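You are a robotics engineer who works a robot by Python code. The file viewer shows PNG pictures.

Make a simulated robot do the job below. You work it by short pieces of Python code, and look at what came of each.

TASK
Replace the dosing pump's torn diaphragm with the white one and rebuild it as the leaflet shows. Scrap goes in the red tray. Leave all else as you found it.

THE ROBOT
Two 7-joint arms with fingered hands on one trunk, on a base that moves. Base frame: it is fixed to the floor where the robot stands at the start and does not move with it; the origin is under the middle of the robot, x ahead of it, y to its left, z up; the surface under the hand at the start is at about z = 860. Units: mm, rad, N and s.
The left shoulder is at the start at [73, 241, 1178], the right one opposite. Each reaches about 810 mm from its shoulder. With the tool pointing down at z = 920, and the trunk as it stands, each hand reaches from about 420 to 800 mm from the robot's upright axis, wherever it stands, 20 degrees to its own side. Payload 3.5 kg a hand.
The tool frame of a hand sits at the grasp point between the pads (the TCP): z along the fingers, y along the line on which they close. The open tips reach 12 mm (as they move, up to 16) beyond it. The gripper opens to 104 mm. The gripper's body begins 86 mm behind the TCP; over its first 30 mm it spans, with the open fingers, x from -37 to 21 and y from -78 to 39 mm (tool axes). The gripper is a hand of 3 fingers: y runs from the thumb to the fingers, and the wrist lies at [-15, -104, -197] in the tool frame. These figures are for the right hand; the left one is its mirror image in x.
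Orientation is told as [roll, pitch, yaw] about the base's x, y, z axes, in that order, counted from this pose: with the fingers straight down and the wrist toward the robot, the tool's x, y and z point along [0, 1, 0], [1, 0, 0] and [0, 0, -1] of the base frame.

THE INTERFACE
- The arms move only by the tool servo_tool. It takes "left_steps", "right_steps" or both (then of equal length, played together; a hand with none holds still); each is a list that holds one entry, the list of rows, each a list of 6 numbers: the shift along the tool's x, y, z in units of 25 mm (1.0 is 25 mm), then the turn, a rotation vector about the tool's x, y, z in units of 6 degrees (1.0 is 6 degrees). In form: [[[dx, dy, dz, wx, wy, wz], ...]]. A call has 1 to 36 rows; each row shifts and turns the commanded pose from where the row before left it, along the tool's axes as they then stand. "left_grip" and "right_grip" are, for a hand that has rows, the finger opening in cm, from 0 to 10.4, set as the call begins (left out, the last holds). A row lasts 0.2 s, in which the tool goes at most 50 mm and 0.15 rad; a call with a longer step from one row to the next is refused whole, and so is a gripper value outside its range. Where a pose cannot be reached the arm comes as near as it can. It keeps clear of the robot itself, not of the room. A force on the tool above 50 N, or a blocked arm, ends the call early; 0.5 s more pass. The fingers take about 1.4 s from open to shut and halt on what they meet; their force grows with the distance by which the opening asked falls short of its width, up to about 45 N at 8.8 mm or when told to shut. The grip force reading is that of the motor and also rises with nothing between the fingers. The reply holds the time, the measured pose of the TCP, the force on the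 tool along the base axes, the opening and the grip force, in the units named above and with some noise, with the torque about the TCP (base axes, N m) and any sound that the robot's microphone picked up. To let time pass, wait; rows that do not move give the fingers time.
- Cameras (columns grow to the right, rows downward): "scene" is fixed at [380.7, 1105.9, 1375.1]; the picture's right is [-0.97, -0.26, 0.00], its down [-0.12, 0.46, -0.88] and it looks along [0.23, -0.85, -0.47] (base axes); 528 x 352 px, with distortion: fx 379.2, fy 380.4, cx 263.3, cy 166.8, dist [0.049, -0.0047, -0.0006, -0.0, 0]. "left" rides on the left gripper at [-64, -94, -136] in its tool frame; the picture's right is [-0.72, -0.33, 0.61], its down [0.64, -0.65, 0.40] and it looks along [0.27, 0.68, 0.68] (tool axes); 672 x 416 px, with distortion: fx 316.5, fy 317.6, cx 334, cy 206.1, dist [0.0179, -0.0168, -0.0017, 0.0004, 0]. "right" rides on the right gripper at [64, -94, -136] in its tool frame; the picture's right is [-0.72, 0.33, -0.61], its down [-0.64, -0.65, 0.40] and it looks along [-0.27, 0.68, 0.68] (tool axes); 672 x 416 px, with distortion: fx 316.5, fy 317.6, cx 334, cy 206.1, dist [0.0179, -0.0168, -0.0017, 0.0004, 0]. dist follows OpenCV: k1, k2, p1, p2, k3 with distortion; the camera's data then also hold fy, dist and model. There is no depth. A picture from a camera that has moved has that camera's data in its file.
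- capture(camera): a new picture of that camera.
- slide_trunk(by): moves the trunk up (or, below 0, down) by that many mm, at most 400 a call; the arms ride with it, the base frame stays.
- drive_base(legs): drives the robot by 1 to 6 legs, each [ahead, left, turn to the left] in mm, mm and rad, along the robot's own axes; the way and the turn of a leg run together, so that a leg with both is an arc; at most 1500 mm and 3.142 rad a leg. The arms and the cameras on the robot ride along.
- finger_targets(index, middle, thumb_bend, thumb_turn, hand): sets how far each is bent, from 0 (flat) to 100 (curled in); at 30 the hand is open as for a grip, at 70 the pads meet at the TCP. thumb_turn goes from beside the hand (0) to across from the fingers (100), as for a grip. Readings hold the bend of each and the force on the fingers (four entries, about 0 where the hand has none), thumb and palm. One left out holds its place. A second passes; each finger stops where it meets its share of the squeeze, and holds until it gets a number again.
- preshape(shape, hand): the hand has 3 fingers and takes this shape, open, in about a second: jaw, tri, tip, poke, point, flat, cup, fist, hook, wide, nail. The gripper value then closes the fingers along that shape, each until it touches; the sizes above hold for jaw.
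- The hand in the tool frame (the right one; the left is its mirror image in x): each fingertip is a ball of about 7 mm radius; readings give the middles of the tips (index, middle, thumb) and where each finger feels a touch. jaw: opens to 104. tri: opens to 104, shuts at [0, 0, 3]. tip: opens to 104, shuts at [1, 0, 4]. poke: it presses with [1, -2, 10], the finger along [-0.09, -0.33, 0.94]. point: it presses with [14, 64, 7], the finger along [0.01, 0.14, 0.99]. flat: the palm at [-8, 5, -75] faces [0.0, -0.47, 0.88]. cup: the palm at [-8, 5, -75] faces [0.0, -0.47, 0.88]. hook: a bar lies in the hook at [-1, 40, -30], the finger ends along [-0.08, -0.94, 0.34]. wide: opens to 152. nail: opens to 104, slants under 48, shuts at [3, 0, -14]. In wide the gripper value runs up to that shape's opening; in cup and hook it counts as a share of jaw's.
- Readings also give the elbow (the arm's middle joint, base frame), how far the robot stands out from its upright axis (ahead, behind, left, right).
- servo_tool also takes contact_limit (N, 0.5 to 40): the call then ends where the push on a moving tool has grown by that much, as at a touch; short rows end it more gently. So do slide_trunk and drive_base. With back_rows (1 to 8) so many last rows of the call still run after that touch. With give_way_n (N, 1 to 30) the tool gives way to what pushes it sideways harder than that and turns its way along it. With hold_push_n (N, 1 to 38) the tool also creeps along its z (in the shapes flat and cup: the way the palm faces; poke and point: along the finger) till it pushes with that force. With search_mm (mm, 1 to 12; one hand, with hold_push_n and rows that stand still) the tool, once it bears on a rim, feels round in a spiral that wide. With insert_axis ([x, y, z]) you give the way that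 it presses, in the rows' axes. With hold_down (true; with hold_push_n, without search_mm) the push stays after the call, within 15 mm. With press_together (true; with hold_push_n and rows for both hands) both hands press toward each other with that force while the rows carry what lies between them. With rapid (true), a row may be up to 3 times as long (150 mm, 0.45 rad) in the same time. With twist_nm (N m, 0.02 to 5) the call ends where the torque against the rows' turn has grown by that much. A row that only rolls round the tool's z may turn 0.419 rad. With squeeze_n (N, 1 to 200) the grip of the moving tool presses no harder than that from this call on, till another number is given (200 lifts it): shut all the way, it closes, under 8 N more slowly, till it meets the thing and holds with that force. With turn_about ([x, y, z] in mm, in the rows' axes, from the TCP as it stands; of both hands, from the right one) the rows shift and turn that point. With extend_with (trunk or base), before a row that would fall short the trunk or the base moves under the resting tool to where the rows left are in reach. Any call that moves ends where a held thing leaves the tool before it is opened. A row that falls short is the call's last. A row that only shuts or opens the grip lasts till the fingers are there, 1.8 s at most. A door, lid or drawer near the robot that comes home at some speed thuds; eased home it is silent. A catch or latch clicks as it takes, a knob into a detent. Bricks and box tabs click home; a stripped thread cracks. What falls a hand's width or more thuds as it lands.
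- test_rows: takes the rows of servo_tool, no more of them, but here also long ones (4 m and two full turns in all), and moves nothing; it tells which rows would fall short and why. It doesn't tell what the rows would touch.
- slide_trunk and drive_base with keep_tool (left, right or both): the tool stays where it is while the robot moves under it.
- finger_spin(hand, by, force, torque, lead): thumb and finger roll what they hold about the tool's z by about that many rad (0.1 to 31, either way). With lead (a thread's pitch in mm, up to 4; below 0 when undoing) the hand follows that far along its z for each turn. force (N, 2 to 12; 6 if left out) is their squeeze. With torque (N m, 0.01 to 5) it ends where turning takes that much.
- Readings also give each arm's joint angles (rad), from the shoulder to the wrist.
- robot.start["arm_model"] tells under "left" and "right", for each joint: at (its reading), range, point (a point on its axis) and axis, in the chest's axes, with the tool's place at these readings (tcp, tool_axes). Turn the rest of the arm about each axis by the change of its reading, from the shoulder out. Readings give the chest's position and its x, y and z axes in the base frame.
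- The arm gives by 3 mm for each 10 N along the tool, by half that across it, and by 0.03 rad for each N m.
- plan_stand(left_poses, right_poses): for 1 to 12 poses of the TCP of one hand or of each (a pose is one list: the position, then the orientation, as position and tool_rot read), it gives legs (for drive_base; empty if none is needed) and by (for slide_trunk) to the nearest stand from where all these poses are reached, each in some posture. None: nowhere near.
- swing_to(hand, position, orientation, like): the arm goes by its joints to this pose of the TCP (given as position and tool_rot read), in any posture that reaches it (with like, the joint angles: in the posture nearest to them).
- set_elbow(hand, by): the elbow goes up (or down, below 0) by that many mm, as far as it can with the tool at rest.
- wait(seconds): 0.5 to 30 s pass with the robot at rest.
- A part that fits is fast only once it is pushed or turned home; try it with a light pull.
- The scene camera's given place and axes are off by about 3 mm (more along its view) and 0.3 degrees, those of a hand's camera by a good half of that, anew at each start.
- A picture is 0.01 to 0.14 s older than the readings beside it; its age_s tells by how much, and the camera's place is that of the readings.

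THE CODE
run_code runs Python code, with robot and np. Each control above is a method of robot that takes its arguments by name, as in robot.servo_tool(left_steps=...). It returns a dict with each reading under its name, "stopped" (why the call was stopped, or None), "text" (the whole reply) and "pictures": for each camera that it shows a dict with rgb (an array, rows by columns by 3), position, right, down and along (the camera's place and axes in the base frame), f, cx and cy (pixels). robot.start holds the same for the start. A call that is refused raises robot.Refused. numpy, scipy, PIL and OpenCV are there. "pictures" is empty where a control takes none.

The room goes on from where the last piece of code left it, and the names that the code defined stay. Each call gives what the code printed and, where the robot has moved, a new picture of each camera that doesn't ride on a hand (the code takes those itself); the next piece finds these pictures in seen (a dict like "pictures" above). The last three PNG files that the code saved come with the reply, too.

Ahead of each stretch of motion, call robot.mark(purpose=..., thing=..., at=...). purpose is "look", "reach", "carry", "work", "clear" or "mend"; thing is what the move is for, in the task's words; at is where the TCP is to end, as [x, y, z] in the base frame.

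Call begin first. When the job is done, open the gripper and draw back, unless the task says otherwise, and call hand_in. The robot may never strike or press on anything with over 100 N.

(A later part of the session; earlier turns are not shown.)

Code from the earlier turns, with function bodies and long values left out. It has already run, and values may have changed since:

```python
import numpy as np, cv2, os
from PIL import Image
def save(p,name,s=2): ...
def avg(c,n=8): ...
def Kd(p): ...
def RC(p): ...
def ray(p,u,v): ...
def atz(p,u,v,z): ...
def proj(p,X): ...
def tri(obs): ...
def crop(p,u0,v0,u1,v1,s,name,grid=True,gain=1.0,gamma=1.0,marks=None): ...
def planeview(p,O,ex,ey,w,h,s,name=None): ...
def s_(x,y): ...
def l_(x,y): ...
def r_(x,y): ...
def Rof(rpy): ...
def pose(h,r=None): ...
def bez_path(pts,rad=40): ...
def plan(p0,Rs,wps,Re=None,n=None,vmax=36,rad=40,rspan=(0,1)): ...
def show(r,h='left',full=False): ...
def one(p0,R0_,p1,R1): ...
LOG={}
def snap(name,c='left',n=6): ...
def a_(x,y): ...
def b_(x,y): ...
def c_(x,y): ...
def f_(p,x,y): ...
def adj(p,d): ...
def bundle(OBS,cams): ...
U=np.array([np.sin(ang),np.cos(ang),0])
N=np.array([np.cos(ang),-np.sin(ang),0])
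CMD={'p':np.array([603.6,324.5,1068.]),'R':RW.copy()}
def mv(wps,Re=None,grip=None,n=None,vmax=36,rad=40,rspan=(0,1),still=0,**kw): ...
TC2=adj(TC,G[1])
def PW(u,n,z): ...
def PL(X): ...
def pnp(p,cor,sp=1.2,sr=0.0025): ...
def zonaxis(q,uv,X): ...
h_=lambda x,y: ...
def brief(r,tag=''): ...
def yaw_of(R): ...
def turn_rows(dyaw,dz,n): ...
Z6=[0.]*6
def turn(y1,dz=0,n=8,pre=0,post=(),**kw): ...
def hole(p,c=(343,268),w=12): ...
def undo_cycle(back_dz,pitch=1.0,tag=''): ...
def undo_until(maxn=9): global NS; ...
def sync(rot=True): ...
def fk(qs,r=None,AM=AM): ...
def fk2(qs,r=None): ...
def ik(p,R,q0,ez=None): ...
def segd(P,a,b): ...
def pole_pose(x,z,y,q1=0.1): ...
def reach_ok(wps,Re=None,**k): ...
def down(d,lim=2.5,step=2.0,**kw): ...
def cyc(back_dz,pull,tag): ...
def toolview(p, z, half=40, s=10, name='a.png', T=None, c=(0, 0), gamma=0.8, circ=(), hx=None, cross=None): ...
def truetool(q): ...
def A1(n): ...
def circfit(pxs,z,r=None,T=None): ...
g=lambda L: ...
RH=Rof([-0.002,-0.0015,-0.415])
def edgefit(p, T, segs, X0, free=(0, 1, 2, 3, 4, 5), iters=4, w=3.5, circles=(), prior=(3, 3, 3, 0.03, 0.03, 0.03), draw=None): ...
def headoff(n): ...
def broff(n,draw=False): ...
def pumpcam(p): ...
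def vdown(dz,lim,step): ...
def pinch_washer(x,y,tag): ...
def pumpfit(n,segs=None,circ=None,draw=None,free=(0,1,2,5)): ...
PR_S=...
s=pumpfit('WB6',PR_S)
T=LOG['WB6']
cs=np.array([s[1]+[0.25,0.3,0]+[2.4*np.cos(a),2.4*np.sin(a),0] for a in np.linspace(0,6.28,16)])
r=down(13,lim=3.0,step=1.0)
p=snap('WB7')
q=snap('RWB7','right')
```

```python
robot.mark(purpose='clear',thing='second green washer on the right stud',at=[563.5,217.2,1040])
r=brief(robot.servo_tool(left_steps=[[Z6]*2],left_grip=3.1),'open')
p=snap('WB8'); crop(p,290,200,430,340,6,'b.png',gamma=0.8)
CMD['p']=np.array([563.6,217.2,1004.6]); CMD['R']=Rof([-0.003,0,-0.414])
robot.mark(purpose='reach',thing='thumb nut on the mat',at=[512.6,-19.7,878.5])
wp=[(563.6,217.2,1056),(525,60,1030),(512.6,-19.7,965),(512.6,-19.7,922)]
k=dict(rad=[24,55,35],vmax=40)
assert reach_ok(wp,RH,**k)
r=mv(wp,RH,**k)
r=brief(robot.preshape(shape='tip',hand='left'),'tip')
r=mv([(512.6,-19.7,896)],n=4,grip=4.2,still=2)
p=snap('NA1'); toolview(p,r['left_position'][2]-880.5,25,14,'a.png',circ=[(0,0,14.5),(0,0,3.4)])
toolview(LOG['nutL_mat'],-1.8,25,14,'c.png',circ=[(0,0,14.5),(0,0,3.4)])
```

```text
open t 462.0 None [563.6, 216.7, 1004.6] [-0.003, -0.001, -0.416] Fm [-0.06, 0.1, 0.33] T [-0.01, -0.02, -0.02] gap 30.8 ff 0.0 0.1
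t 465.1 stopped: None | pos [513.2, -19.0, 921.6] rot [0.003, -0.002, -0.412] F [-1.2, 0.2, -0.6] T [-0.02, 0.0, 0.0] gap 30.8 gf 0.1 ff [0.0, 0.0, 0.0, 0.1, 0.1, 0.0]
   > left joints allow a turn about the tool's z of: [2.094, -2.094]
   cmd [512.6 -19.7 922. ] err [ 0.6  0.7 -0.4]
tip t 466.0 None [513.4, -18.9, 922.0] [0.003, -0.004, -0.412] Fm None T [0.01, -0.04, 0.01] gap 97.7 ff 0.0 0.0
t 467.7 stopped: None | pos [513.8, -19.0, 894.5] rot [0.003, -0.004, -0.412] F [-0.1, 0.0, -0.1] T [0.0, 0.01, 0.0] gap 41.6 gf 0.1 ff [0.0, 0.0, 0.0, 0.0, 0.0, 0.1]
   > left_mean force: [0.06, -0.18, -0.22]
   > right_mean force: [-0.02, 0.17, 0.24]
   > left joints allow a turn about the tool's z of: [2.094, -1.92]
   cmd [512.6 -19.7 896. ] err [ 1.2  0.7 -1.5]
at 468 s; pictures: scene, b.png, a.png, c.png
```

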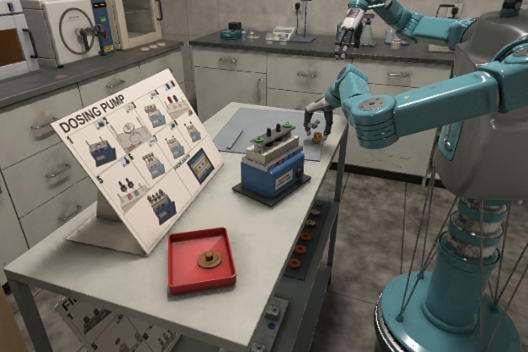

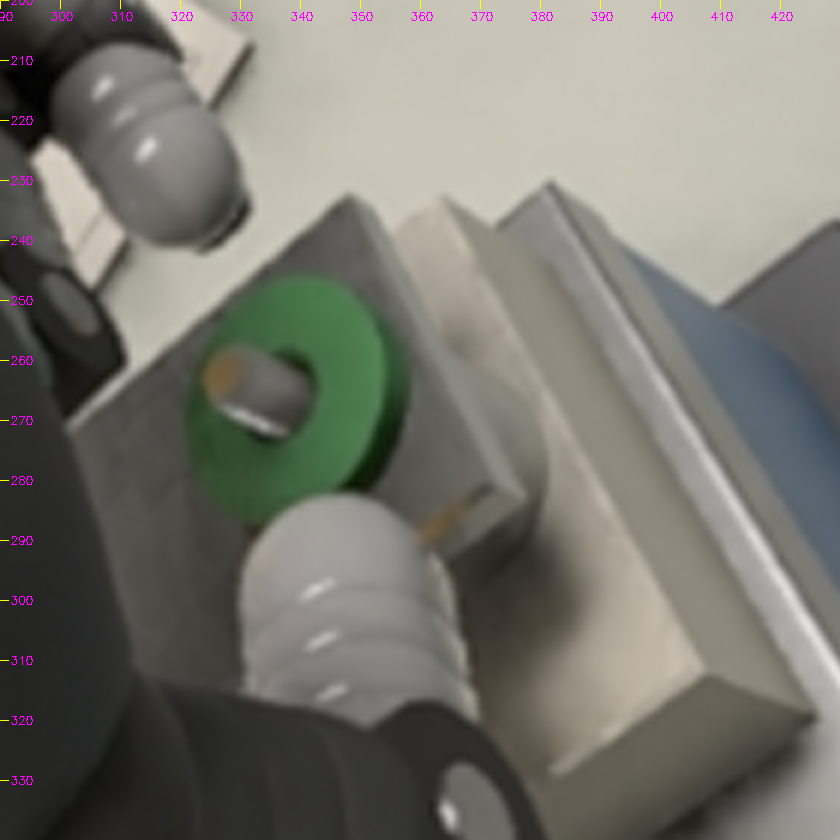

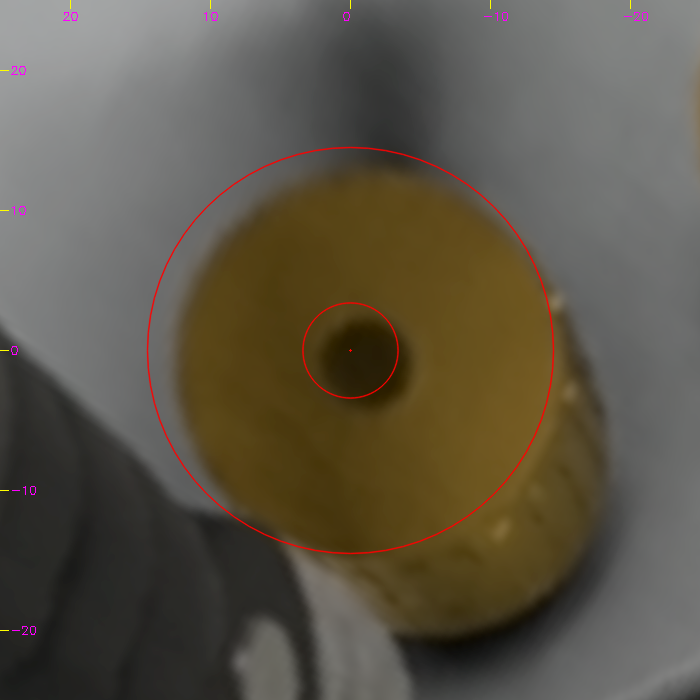

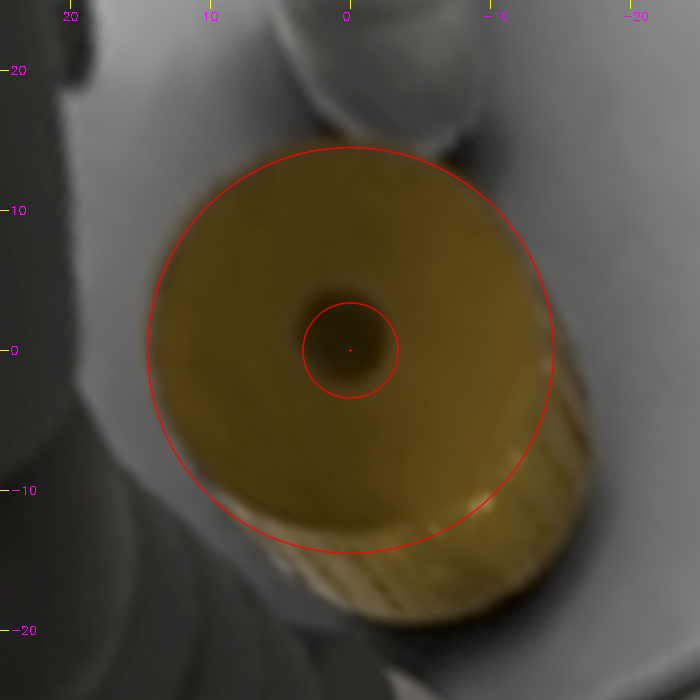

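```python
t2=CMD['p']-0.9*U-1.0*N
mv([(t2[0],t2[1],890),(t2[0],t2[1],879.0)],n=3,rad=4)
r=brief(robot.servo_tool(left_steps=[[Z6]*3],left_grip=0,squeeze_n=10),'shut'); print(r['left_fingertips'],r.get('left_touch'))
p=snap('NA2'); print(hole(p)); toolview(p,-1.8,25,14,'b.png',circ=[(0,0,14.5),(0,0,3.4)])
robot.mark(purpose='carry',thing='thumb nut onto the left stud',at=[608.1,323,1032])
wp=[(t2[0],t2[1],960),(540,110,1074),(608.3,323.0,1074),(608.3,323.0,1042)]
k=dict(rad=[45,60,24],vmax=36)
if r['left_finger forces'][0]>3 and reach_ok(wp,RH,**k):
    r=mv(wp,RH,still=2,**k); print(r['left_joint angles'])
    p=snap('NA3'); print(hole(p)); toolview(p,-1.8,25,14,'a.png',circ=[(0,0,14.5),(0,0,3.4)])
    q=snap('RNA3','right'); crop(q,345,0,415,70,12,'c.png',gamma=0.8)
    s=pumpfit('NA3')
```

```text
t 468.7 stopped: None | pos [510.3, -19.1, 880.0] rot [0.003, -0.004, -0.412] F [0.1, 0.6, 0.1] T [0.01, -0.01, 0.02] gap 41.2 gf 0.1 ff [0.0, 0.0, 0.1, 0.0, 0.0, 0.0]
   > left joints allow a turn about the tool's z of: [2.094, -1.92]
   cmd [511.3 -20.1 879. ] err [-1.  1.  1.]
shut t 470.8 None [510.3, -19.0, 879.7] [0.003, -0.004, -0.412] Fm [-0.02, 0.1, 0.05] T [-0.02, -0.04, -0.02] gap 22.5 ff 9.7 9.6
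[[-0.4, 15.8, 3.9], [8.5, -3.2, -55.9], [-0.9, -20.8, 3.1]] [[-0.6, 12.4, 4.3], None, [-0.8, -14.8, 3.1]]
[343.8 271.6]
t 475.5 stopped: None | pos [609.2, 322.5, 1042.6] rot [0.003, -0.004, -0.412] F [-0.7, 0.1, -0.6] T [-0.03, -0.02, 0.01] gap 22.5 gf 10.5 ff [9.5, 0.0, 0.0, 0.0, 9.6, 0.1]
   > left_mean force: [-0.13, -0.28, -0.64]
   > left_touch: [[0.4, 12.8, 3.4], -, [-1.3, -15.4, 3.7]]
   > right_mean force: [-0.09, -0.08, 0.11]
   > left joints allow a turn about the tool's z of: [1.047, -2.443]
   cmd [ 608.3  323.  1042. ] err [ 0.9 -0.5  0.6]
[1.529, 0.946, -1.066, 1.463, 1.381, -1.253, 0.045]
[343.6 271.3]
NA3 prior [-58.197  -1.593  82.02    0.004  -0.003   0.002] fit [-57.746  -0.438  82.411   0.004  -0.003  -0.008] 0.39 0.91 studs [array([ 0.44, -0.67, 20.98]), array([-115.56,    0.28,   20.64])]
at 476 s; pictures: scene, b.png, a.png, c.png
```

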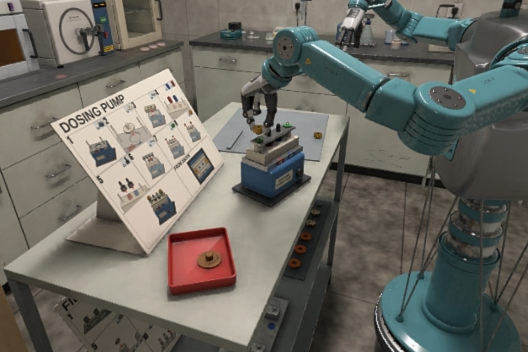

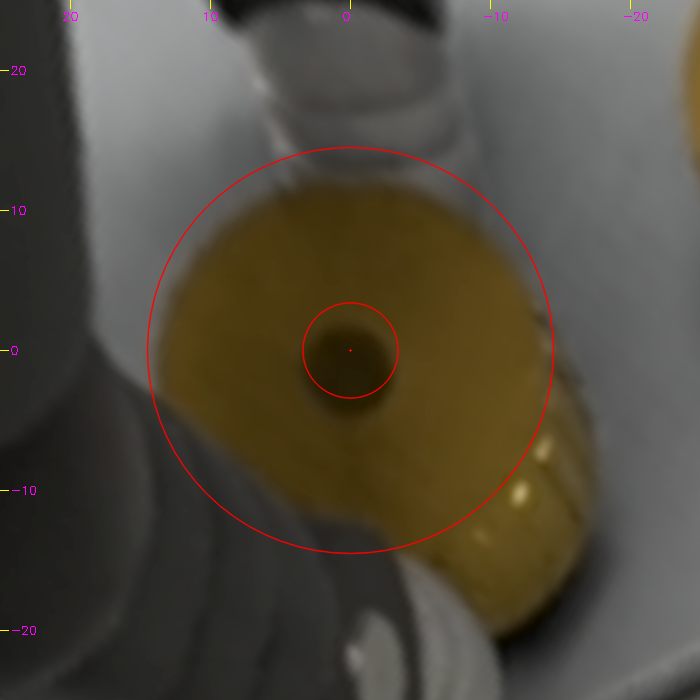

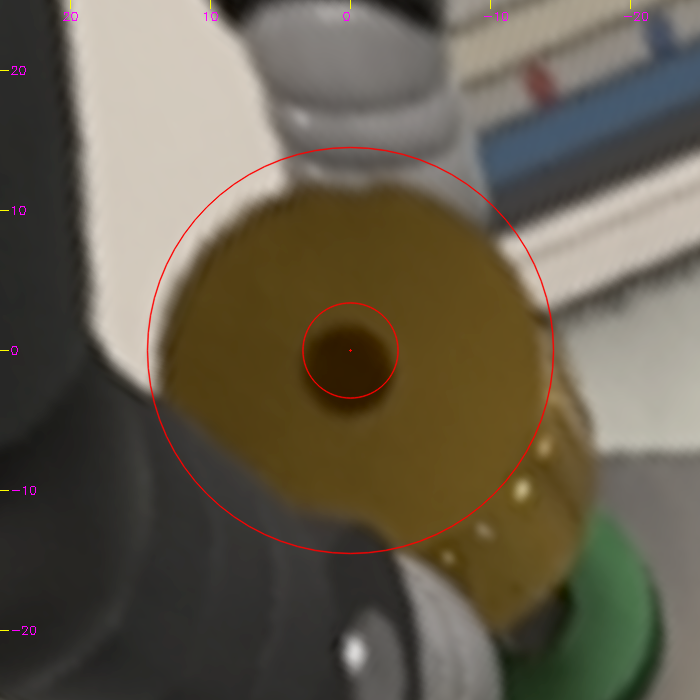

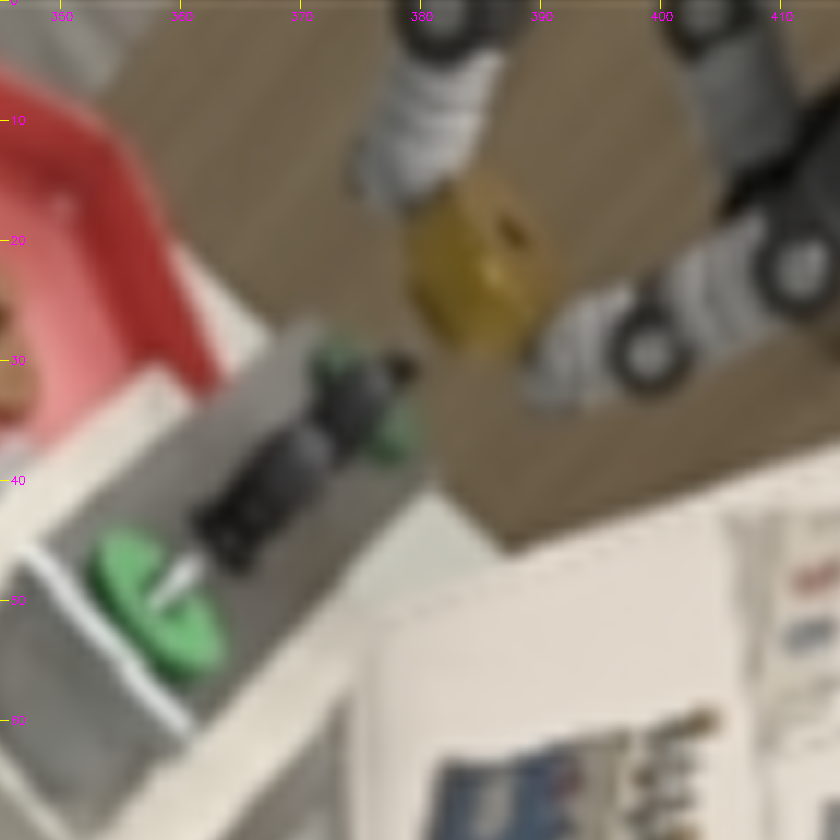

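```python
robot.mark(purpose='work',thing='thumb nut: screw onto the left stud',at=[608.1,323,1028])
mv([CMD['p']-0.5*N-0.1*U+[0,0,-2]],n=2)
r=down(12,lim=3.0,step=1.0); print(r['left_fingertips'])
p=snap('NA4'); print(hole(p)); crop(p,290,200,430,350,6,'a.png',gamma=0.8)
q=snap('RNA4','right'); crop(q,345,0,415,70,12,'c.png',gamma=0.8)
s=pumpfit('NA4')
```

```text
t 476.2 stopped: None | pos [608.6, 324.8, 1040.9] rot [0.003, -0.004, -0.412] F [0.1, 0.1, 0.5] T [0.0, -0.02, 0.04] gap 22.5 gf 9.5 ff [9.6, 0.1, 0.0, 0.1, 9.6, 0.0]
   > left_touch: [[0.0, 12.6, 4.4], -, [-0.9, -14.5, 3.1]]
   > left joints allow a turn about the tool's z of: [1.047, -2.443]
   cmd [ 607.8  323.1 1040. ] err [0.8 1.7 0.9]
t 479.0 stopped: stopped in row 11 (left hand): the force on the tool changed by as much as was asked; the commanded pose now lies on the row's line, as far along as the tool got | pos [609.1, 322.7, 1031.7] rot [0.003, -0.004, -0.412] F [1.1, -0.6, -1.1] T [-0.01, -0.02, -0.03] gap 22.7 gf 10.1 ff [9.7, 0.0, 0.0, 0.0, 8.6, 0.0]
   > left_touch: [[-0.6, 13.1, 3.9], -, [-0.4, -15.5, 2.5]]
   > left joints allow a turn about the tool's z of: [1.047, -2.443]
   > stopped in row 11 (left hand): the force on the tool changed by as much as was asked; the commanded pose now lies on the row's line, as far along as the tool got
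[[0.8, 16.8, 4.0], [7.2, -1.1, -59.1], [0.1, -19.3, 1.5]]
[343.1 270.6]
NA4 prior [-58.308  -1.377  71.12    0.004  -0.003   0.002] fit [-57.685  -0.55   71.518   0.004  -0.003  -0.006] 0.42 0.94 studs [array([ 0.5 , -0.63, 10.09]), array([-115.5 ,    0.02,    9.75])]
at 479 s; pictures: scene, a.png, c.png
```

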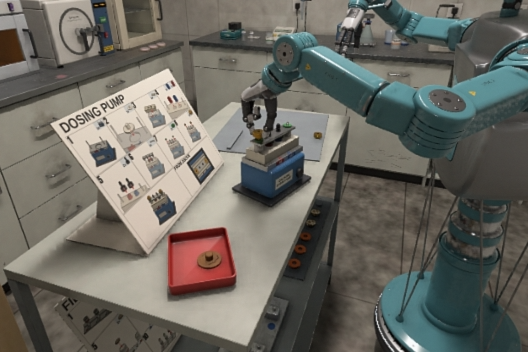

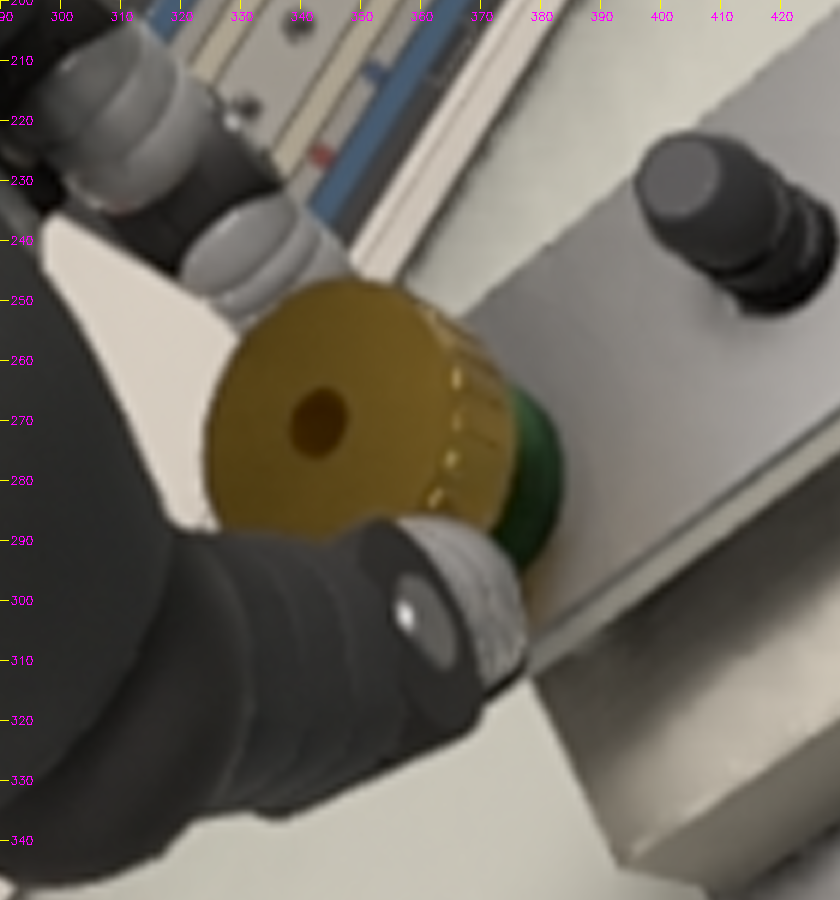

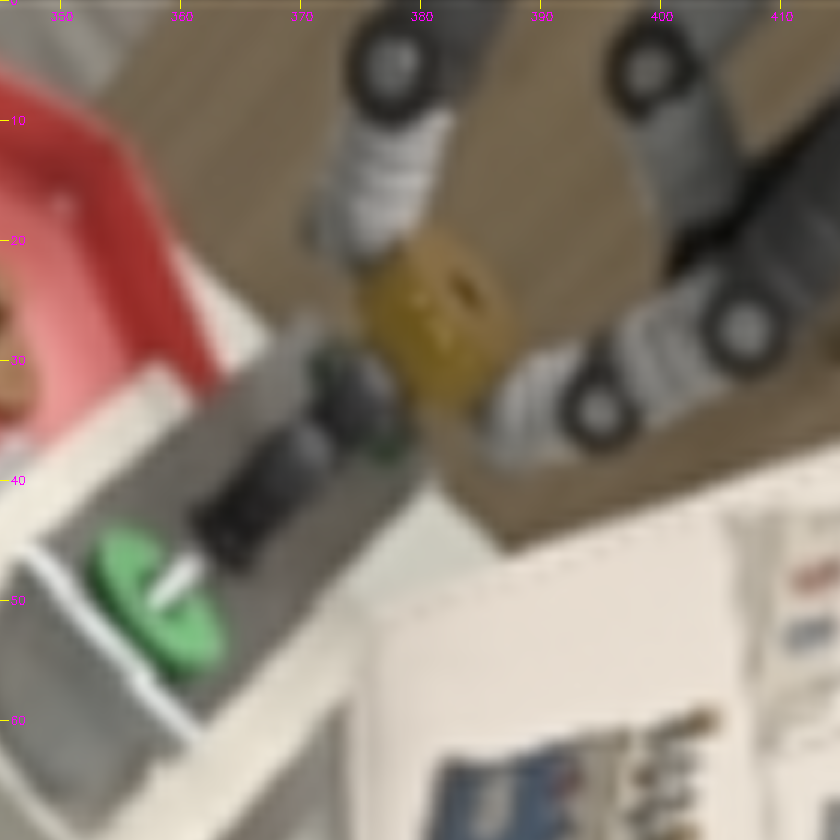

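```python
CMD['R']=Rof([0,0,-0.412]); CMD['p']=np.array([608.3,323,1031.7]); YA,YB=-1.35,0.65
t=robot.test_rows(left_steps=[turn_rows(YB+0.412,0,5)+turn_rows(YA-YB,0,9)])['text'].split('\n')[0]; print(t); assert 'every row' in t
r=brief(turn(YB,-1.0,5,post=[Z6,Z6]),'back'); print(r['left_joint angles'])
r=brief(turn(YA,-0.6,9,post=[Z6,Z6],twist_nm=0.15),'fwd'); print(r['left_joint angles'])
p=snap('NA5',n=2); print(hole(p)); crop(p,290,200,430,350,6,'b.png',gamma=0.8)
r=brief(robot.servo_tool(left_steps=[[[0,0,-3.0/25,0,0,0],Z6,Z6,Z6]]),'pull')
p=snap('NA6',n=2); print(hole(p)); crop(p,290,200,430,350,6,'a.png',gamma=0.8)
```

```text
every row is in reach
back t 480.6 None [608.6, 327.1, 1031.5] [-0.003, -0.003, 0.645] Fm [-1.05, 5.34, 0.86] T [0.04, -0.02, -0.17] gap 20.4 ff 10.0 11.6
[1.557, 0.801, -1.173, 1.595, 0.817, -1.695, 1.267]
fwd t 483.1 None [613.7, 323.8, 1031.7] [0.006, -0.003, -1.351] Fm [10.49, 2.32, 1.65] T [0.0, 0.01, 0.01] gap 22.7 ff 10.3 8.5
[1.613, 0.642, -0.993, 0.723, 1.751, -1.648, -1.248]
[346.2 265.7]
pull t 484.0 None [611.6, 323.6, 1031.5] [0.004, -0.004, -1.35] Fm [9.52, -0.64, -2.84] T [-0.05, -0.05, 0.02] gap 22.7 ff 10.4 7.2
[347.2 266. ]
at 484 s; pictures: scene, b.png, a.png
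```

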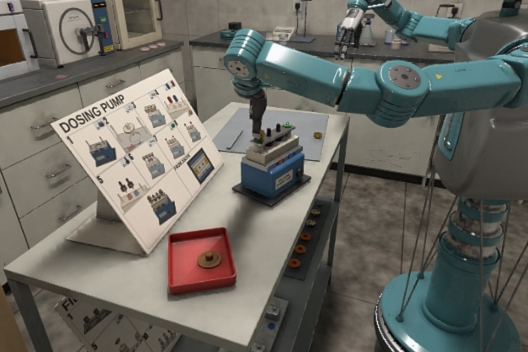

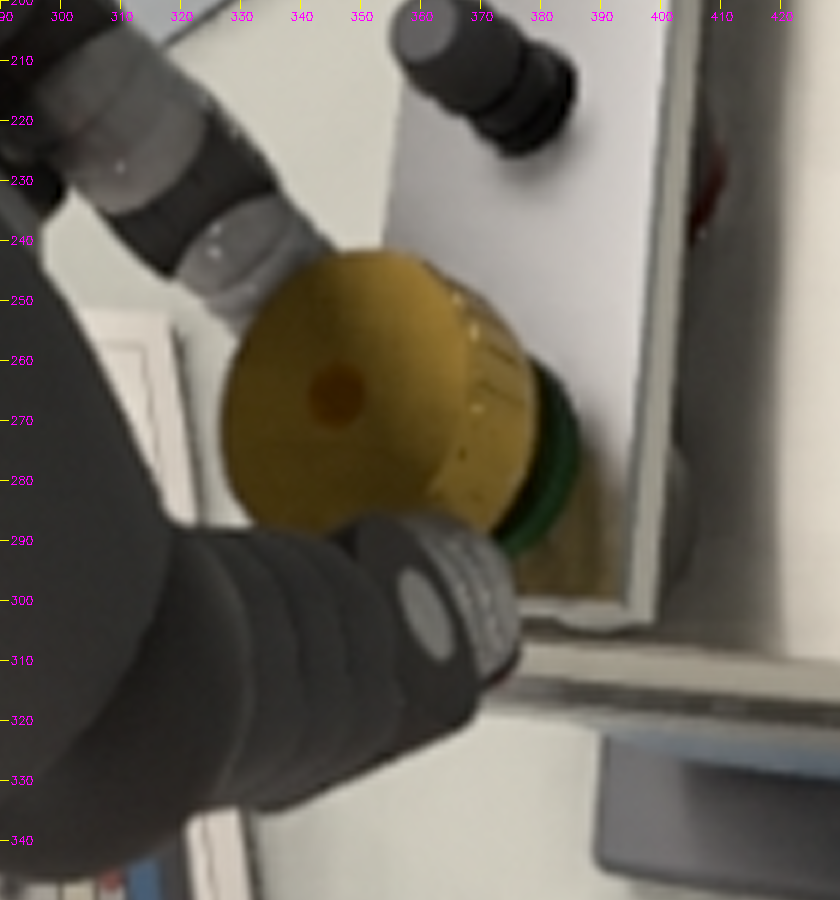

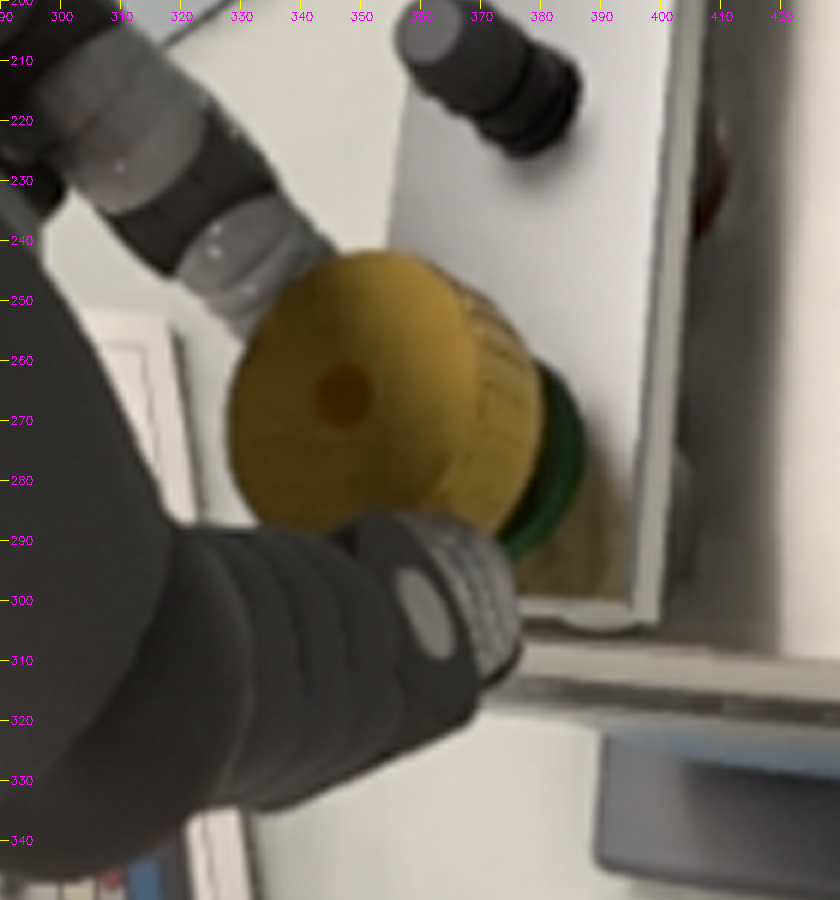

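```python
robot.mark(purpose='mend',thing='thumb nut on the left stud: centre the pinch again',at=[608.1,323,1031])
r=brief(robot.servo_tool(left_steps=[[Z6,Z6,Z6]],left_grip=4.1),'open')
p=snap('NA7'); print(hole(p,(345,266))); crop(p,290,200,430,350,6,'a.png',gamma=0.8); crop(LOG['L4'],290,200,430,350,6,'b.png',gamma=0.8)
q=snap('RNA7','right'); crop(q,345,0,415,70,12,'c.png',gamma=0.8)
```

```text
open t 487.0 None [612.5, 322.8, 1031.5] [0.007, -0.003, -1.347] Fm [0.81, -0.04, -0.3] T [-0.01, 0.0, -0.01] gap 39.9 ff 0.0 0.0
[348.2 265.9]
at 487 s; pictures: scene, a.png, b.png, c.png
```

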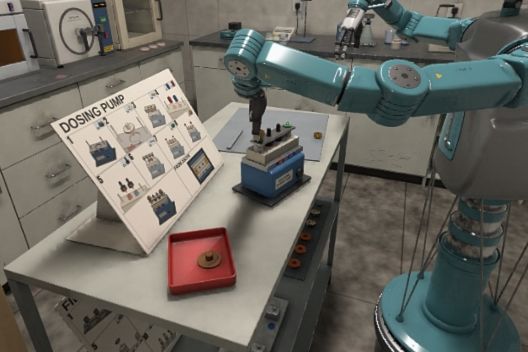

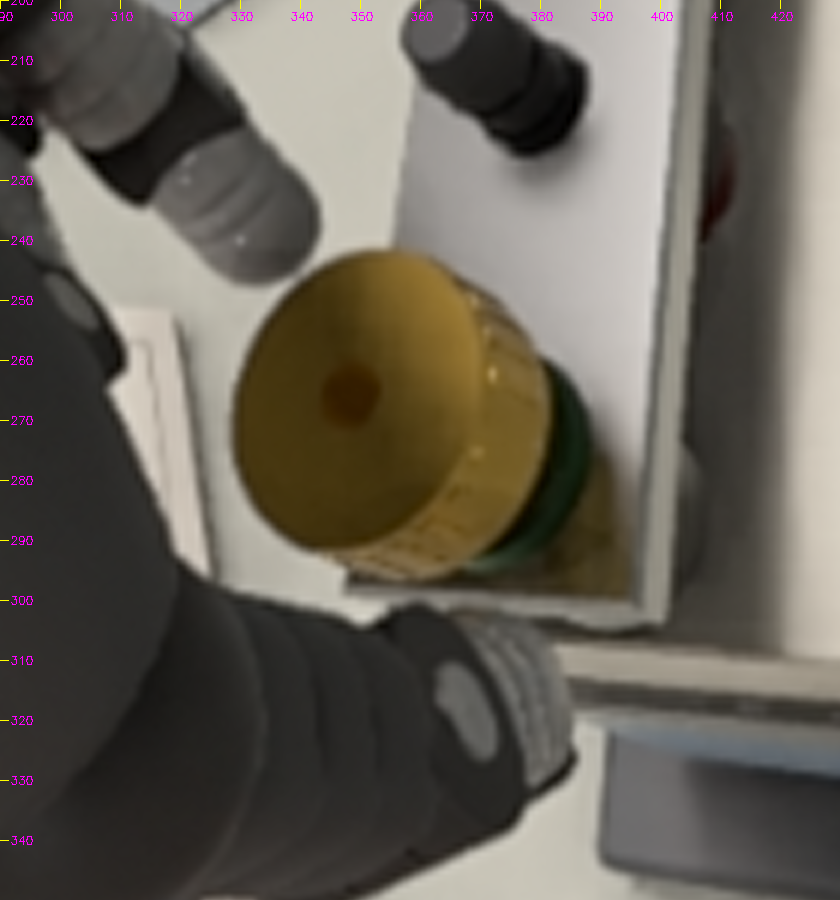

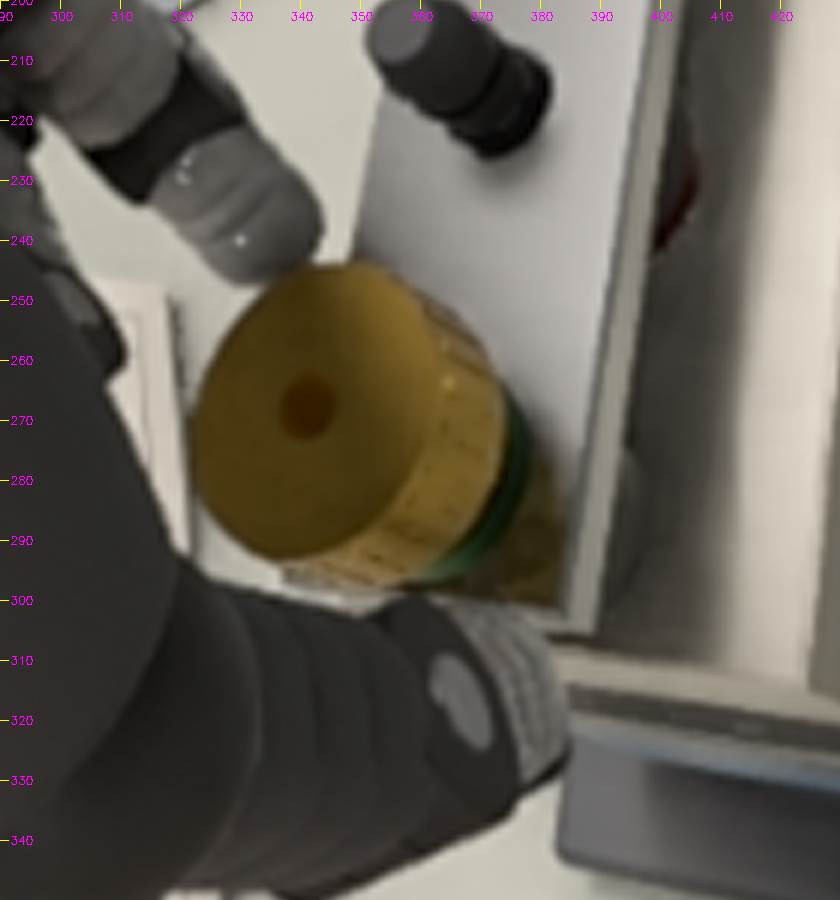

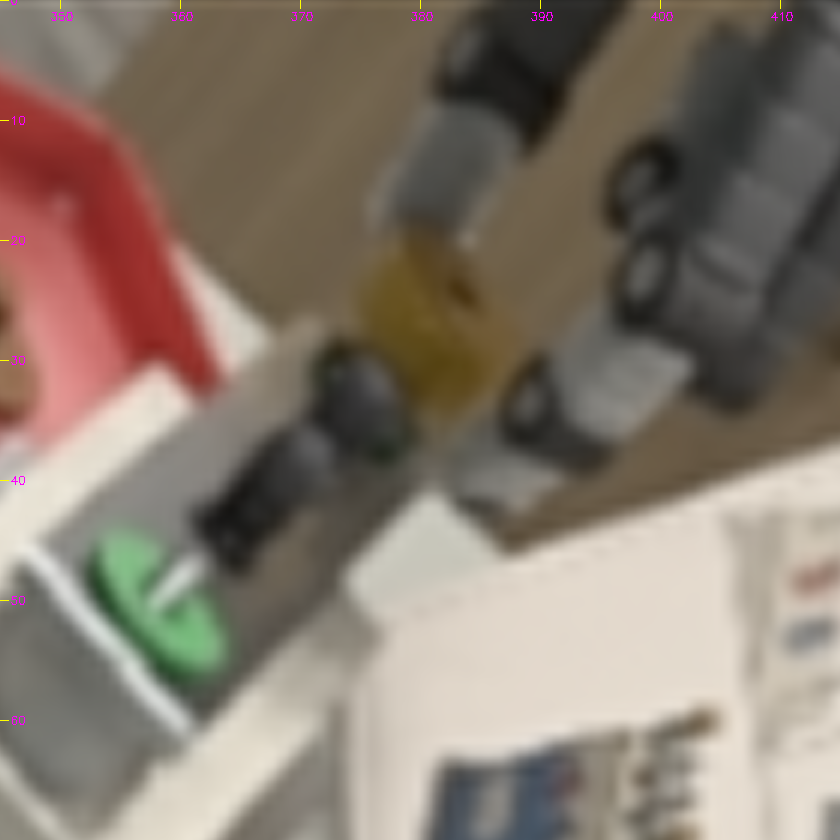

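```python
w=atz(TC2,348.2,265.9,-2.0); print(w)
CMD['p']=np.array([612.3,323.2,1031.6]); CMD['R']=Rof([0.005,-0.003,-1.349])
def reset_turn(y1,tgt,n=8,grip=3.9,pre=1):
    rows=[Z6]*pre+plan(CMD['p'],CMD['R'],[tgt],Rof([0,0,y1]),n=n)
    # fast pure rolls are limited to 0.15 rad a row when mixed with shifts, so split: shift first, then roll
    return rows
rows=plan(CMD['p'],CMD['R'],[(608.2,323.3,1031.3)],Rof([0.002,-0.003,-1.349]),n=2)+turn_rows(YB+1.349,0,8)
r=brief(robot.servo_tool(left_steps=[rows]),'back'); CMD['p']=np.array([608.2,323.3,1031.3]); CMD['R']=Rof([0,0,YB])
p=snap('NA8'); print(hole(p)); crop(p,290,200,430,350,6,'a.png',gamma=0.8); crop(LOG['L3'],290,200,430,350,6,'b.png',gamma=0.8)
```

```text
[-3.7114 -0.6915 -2.    ]
back t 489.4 None [604.5, 322.7, 1032.3] [-0.005, 0.002, 0.648] Fm None T [0.04, -0.03, 0.0] gap 39.9 ff 0.1 0.1
[344.5 263.1]
at 489 s; pictures: scene, a.png, b.png
```

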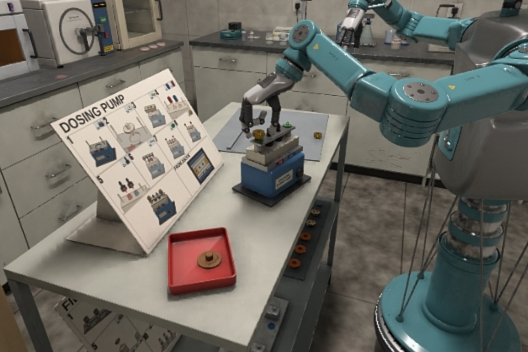

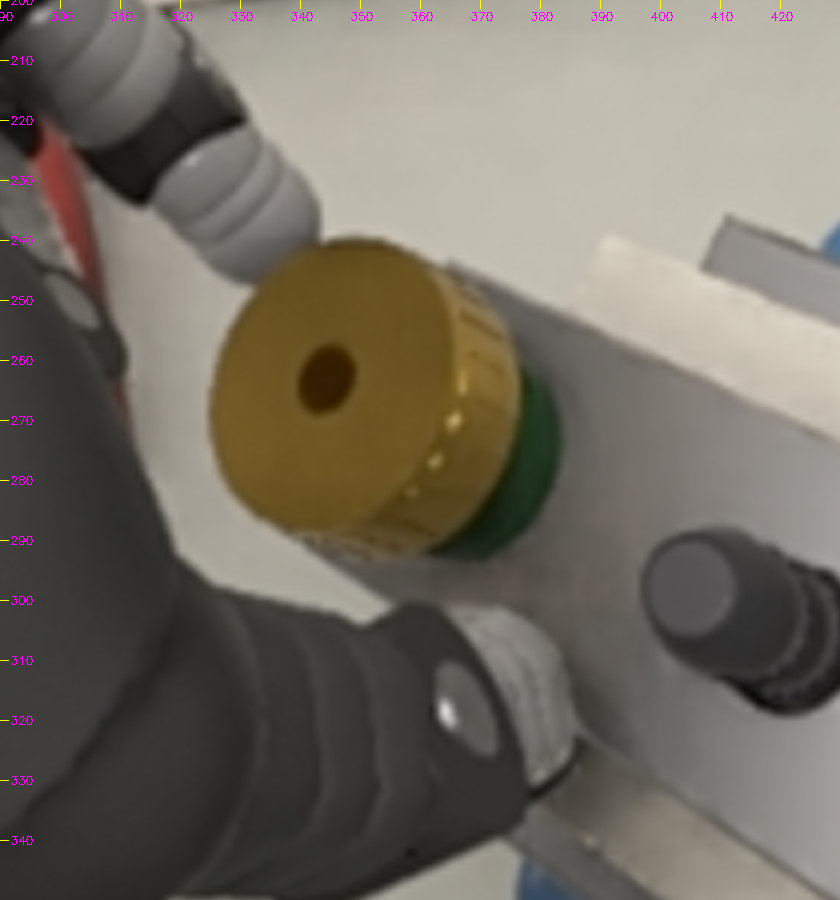

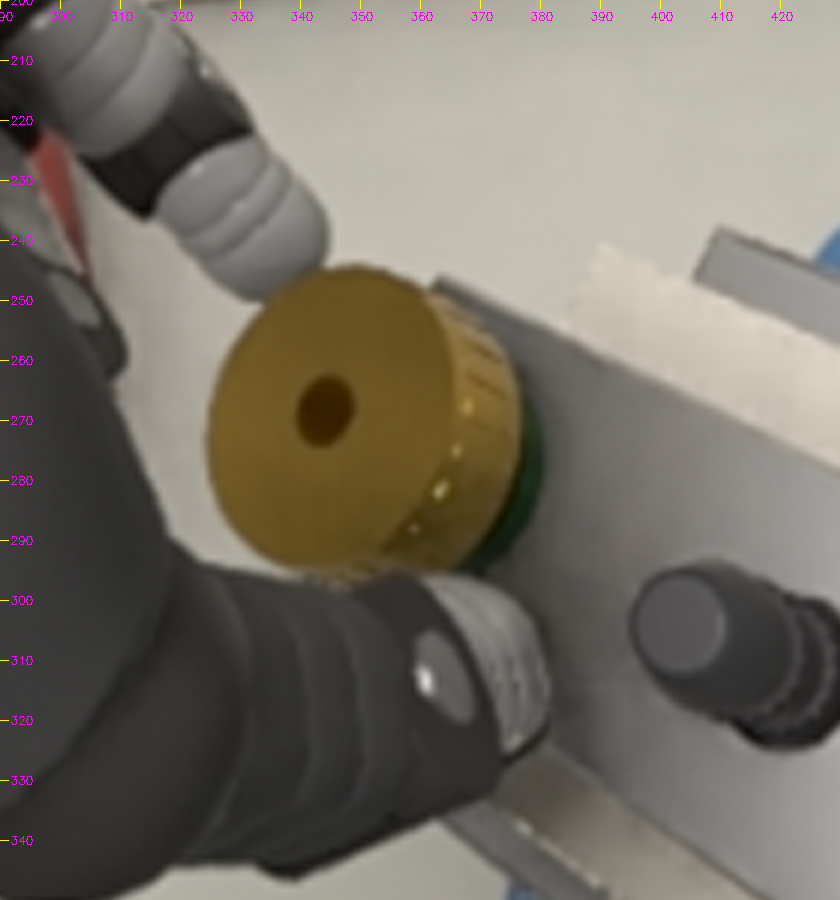

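```python
import inspect
p=snap('T0'); q=snap('T0r','right'); 
print(hole(p), p['position'])
crop(p,250,180,440,350,5,'a.png',gamma=0.8)
crop(q,335,0,415,80,10,'b.png',gamma=0.8)
Image.fromarray(p['rgb']).save('c.png')
```

```text
[344.5 263.1] [ 566.4  214.  1169.1]
at 489 s; pictures: a.png, b.png, c.png
```

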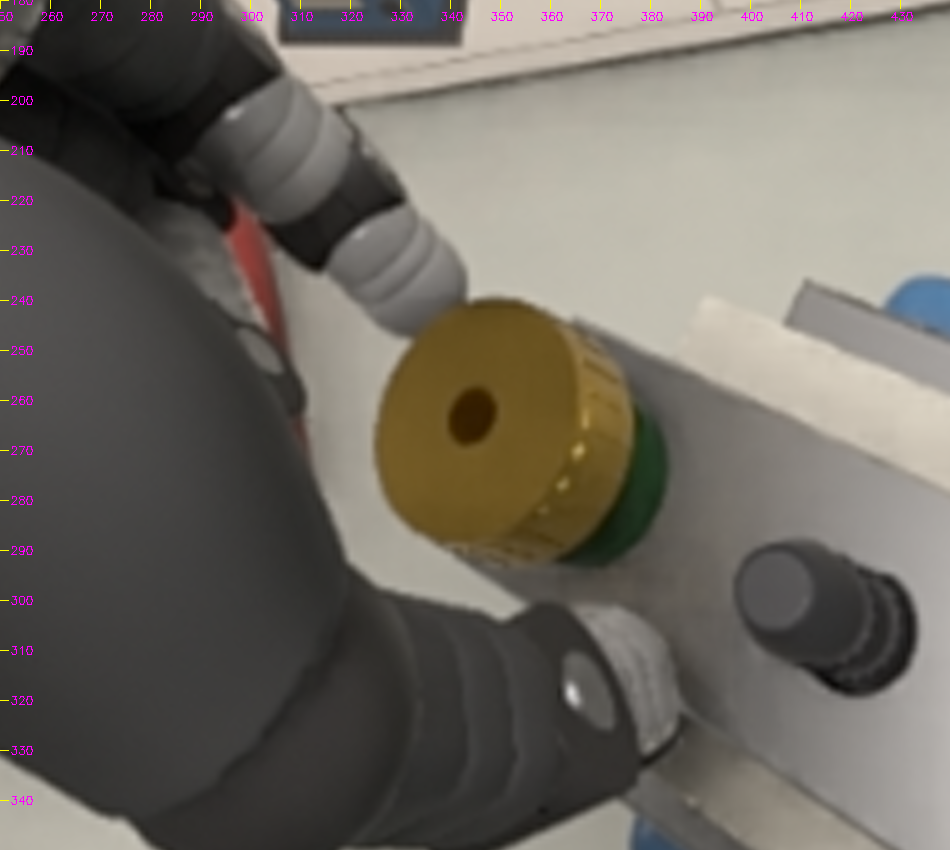

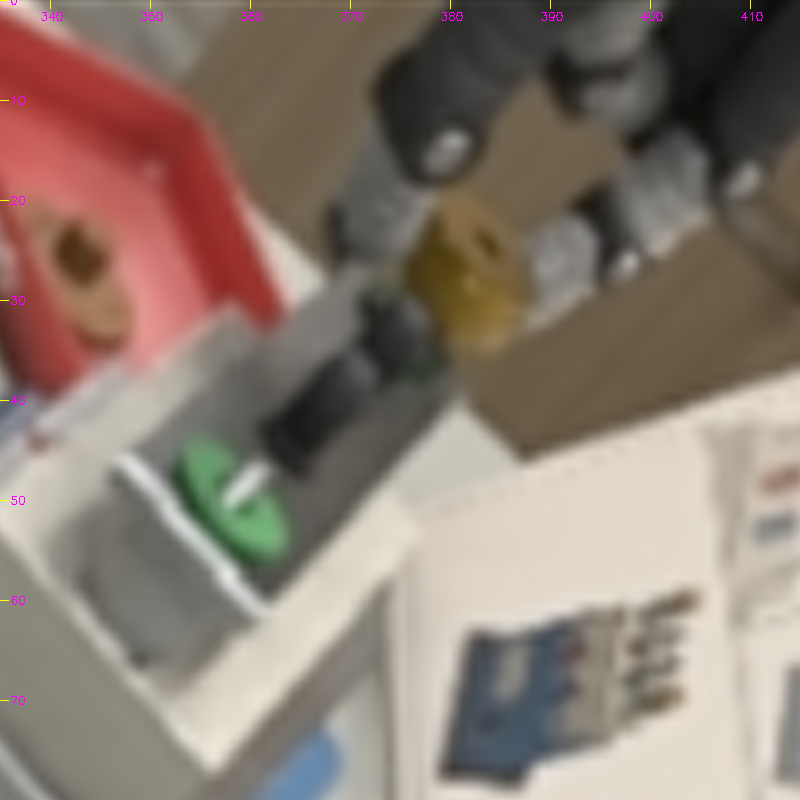

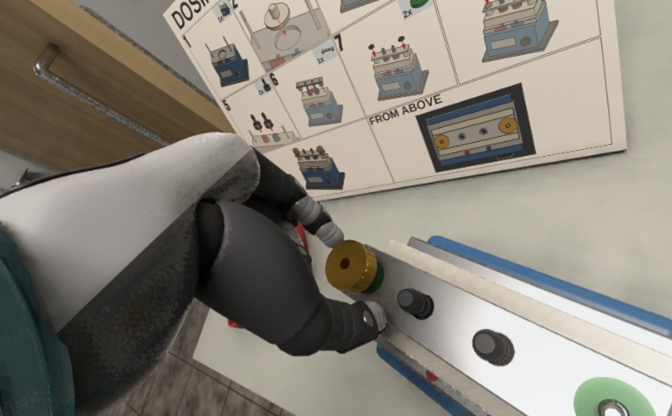

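```python
robot.mark(purpose='mend', thing='left brass thumb nut', at=[608.1,323.1,1031.5])
CMD['p']=np.array([604.5,322.7,1032.3])
r=mv([np.array([608.1,323.1,1031.5])],n=2,still=1)
p=snap('T1'); print(hole(p))
```

```text
t 490.0 stopped: None | pos [607.4, 324.9, 1030.6] rot [-0.003, -0.003, 0.643] F [-1.0, 0.4, -0.7] T [0.01, 0.01, 0.05] gap 39.9 gf 0.0 ff [0.0, 0.0, 0.0, 0.0, 0.0, 0.0]
   > left joints allow a turn about the tool's z of: [2.094, -1.396]
   cmd [ 608.1  323.1 1031.5] err [-0.7  1.8 -0.9]
[344.  268.6]
at 490 s; pictures: scene
```

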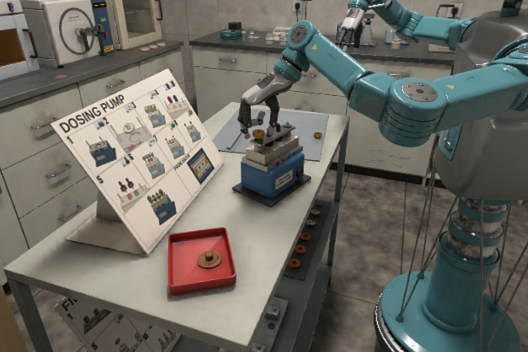

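```python
robot.mark(purpose='work', thing='left brass thumb nut', at=[608.1,323.1,1030.5])
r=brief(turn(YA,-1.0,8,pre=1,post=[Z6,Z6],left_grip=0,squeeze_n=9,twist_nm=0.2),'stroke')
p=snap('T2'); print(hole(p))
crop(p,250,180,440,350,5,'a.png',gamma=0.8)
```

```text
stroke t 493.4 None [608.7, 323.4, 1031.1] [-0.002, -0.005, -1.364] Fm [2.15, -2.14, 0.16] T [-0.03, 0.01, 0.02] gap 20.9 ff 10.4 7.0
[343.1 269.1]
at 493 s; pictures: scene, a.png
```

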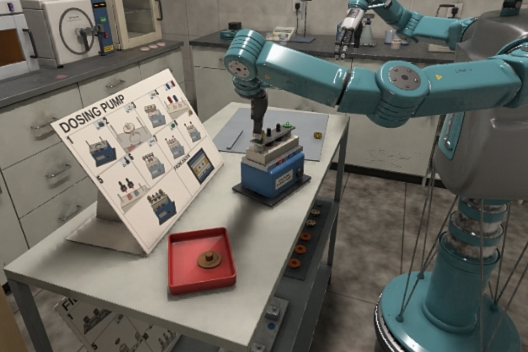

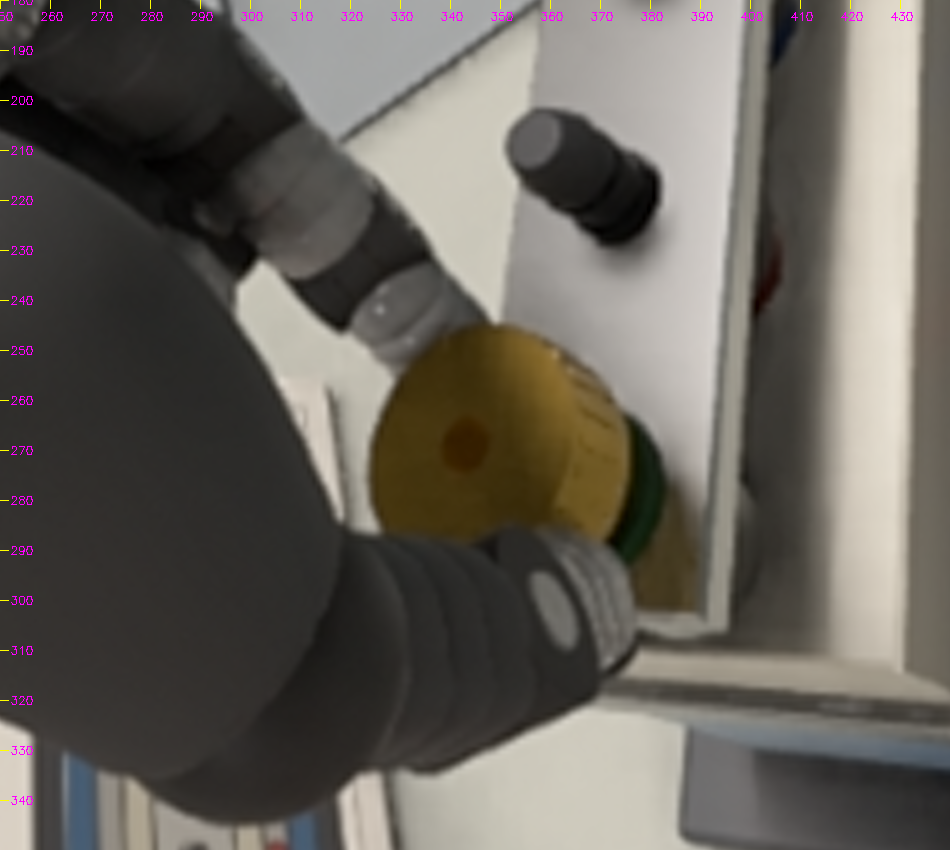

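```python
def tcycle(i,yb,lead=-0.32,tw=0.2,dz=0.0,pref='T'):
    r=brief(turn(yb,dz,8,pre=1,left_grip=3.9),'back')
    p=snap(f'{pref}{i}a',n=3); h1=hole(p)
    r=brief(turn(YA,lead,8,pre=1,post=[Z6,Z6],left_grip=0,squeeze_n=9,twist_nm=tw),'fwd ')
    p=snap(f'{pref}{i}b',n=3); h2=hole(p)
    print('   holes',h1,h2,'cmd z',CMD['p'][2].round(2))
    return r
for i in range(3,6):
    r=tcycle(i,YB)
    if r['stopped']: break
crop(LOG[f'T{i}a'],250,180,440,350,5,'a.png',gamma=0.8)
crop(LOG[f'T{i}b'],250,180,440,350,5,'b.png',gamma=0.8)
```

```text
back t 497.3 None [608.2, 323.9, 1031.4] [-0.006, 0.003, 0.643] Fm None T [0.02, 0.01, -0.02] gap 39.0 ff 0.1 0.1
fwd  t 500.2 None [608.2, 323.4, 1031.1] [0.003, -0.003, -1.356] Fm [0.44, -2.65, -0.14] T [-0.02, 0.0, 0.03] gap 20.6 ff 10.4 6.3
   holes [343.  269.5] [342.8 269.7] cmd z 1030.18
back t 503.2 None [608.9, 324.0, 1030.1] [-0.007, 0.001, 0.643] Fm None T [0.02, 0.01, -0.01] gap 40.0 ff 0.0 0.0
fwd  t 506.4 None [609.6, 323.6, 1031.2] [0.001, -0.002, -1.36] Fm [2.9, -1.06, 0.29] T [-0.03, 0.0, 0.03] gap 22.9 ff 9.7 6.5
   holes [344.  268.8] [342.8 269.3] cmd z 1029.86
back t 509.6 None [607.8, 324.1, 1031.5] [-0.003, 0.0, 0.642] Fm None T [0.0, -0.02, 0.02] gap 40.7 ff 0.0 0.0
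fwd  t 513.0 None [606.8, 322.5, 1031.4] [0.0, -0.002, -1.354] Fm [1.83, -1.04, 0.09] T [0.02, -0.02, 0.05] gap 25.8 ff 5.2 3.2
   holes [344.5 268.8] [343.4 269.9] cmd z 1029.54
at 513 s; pictures: scene, a.png, b.png
```

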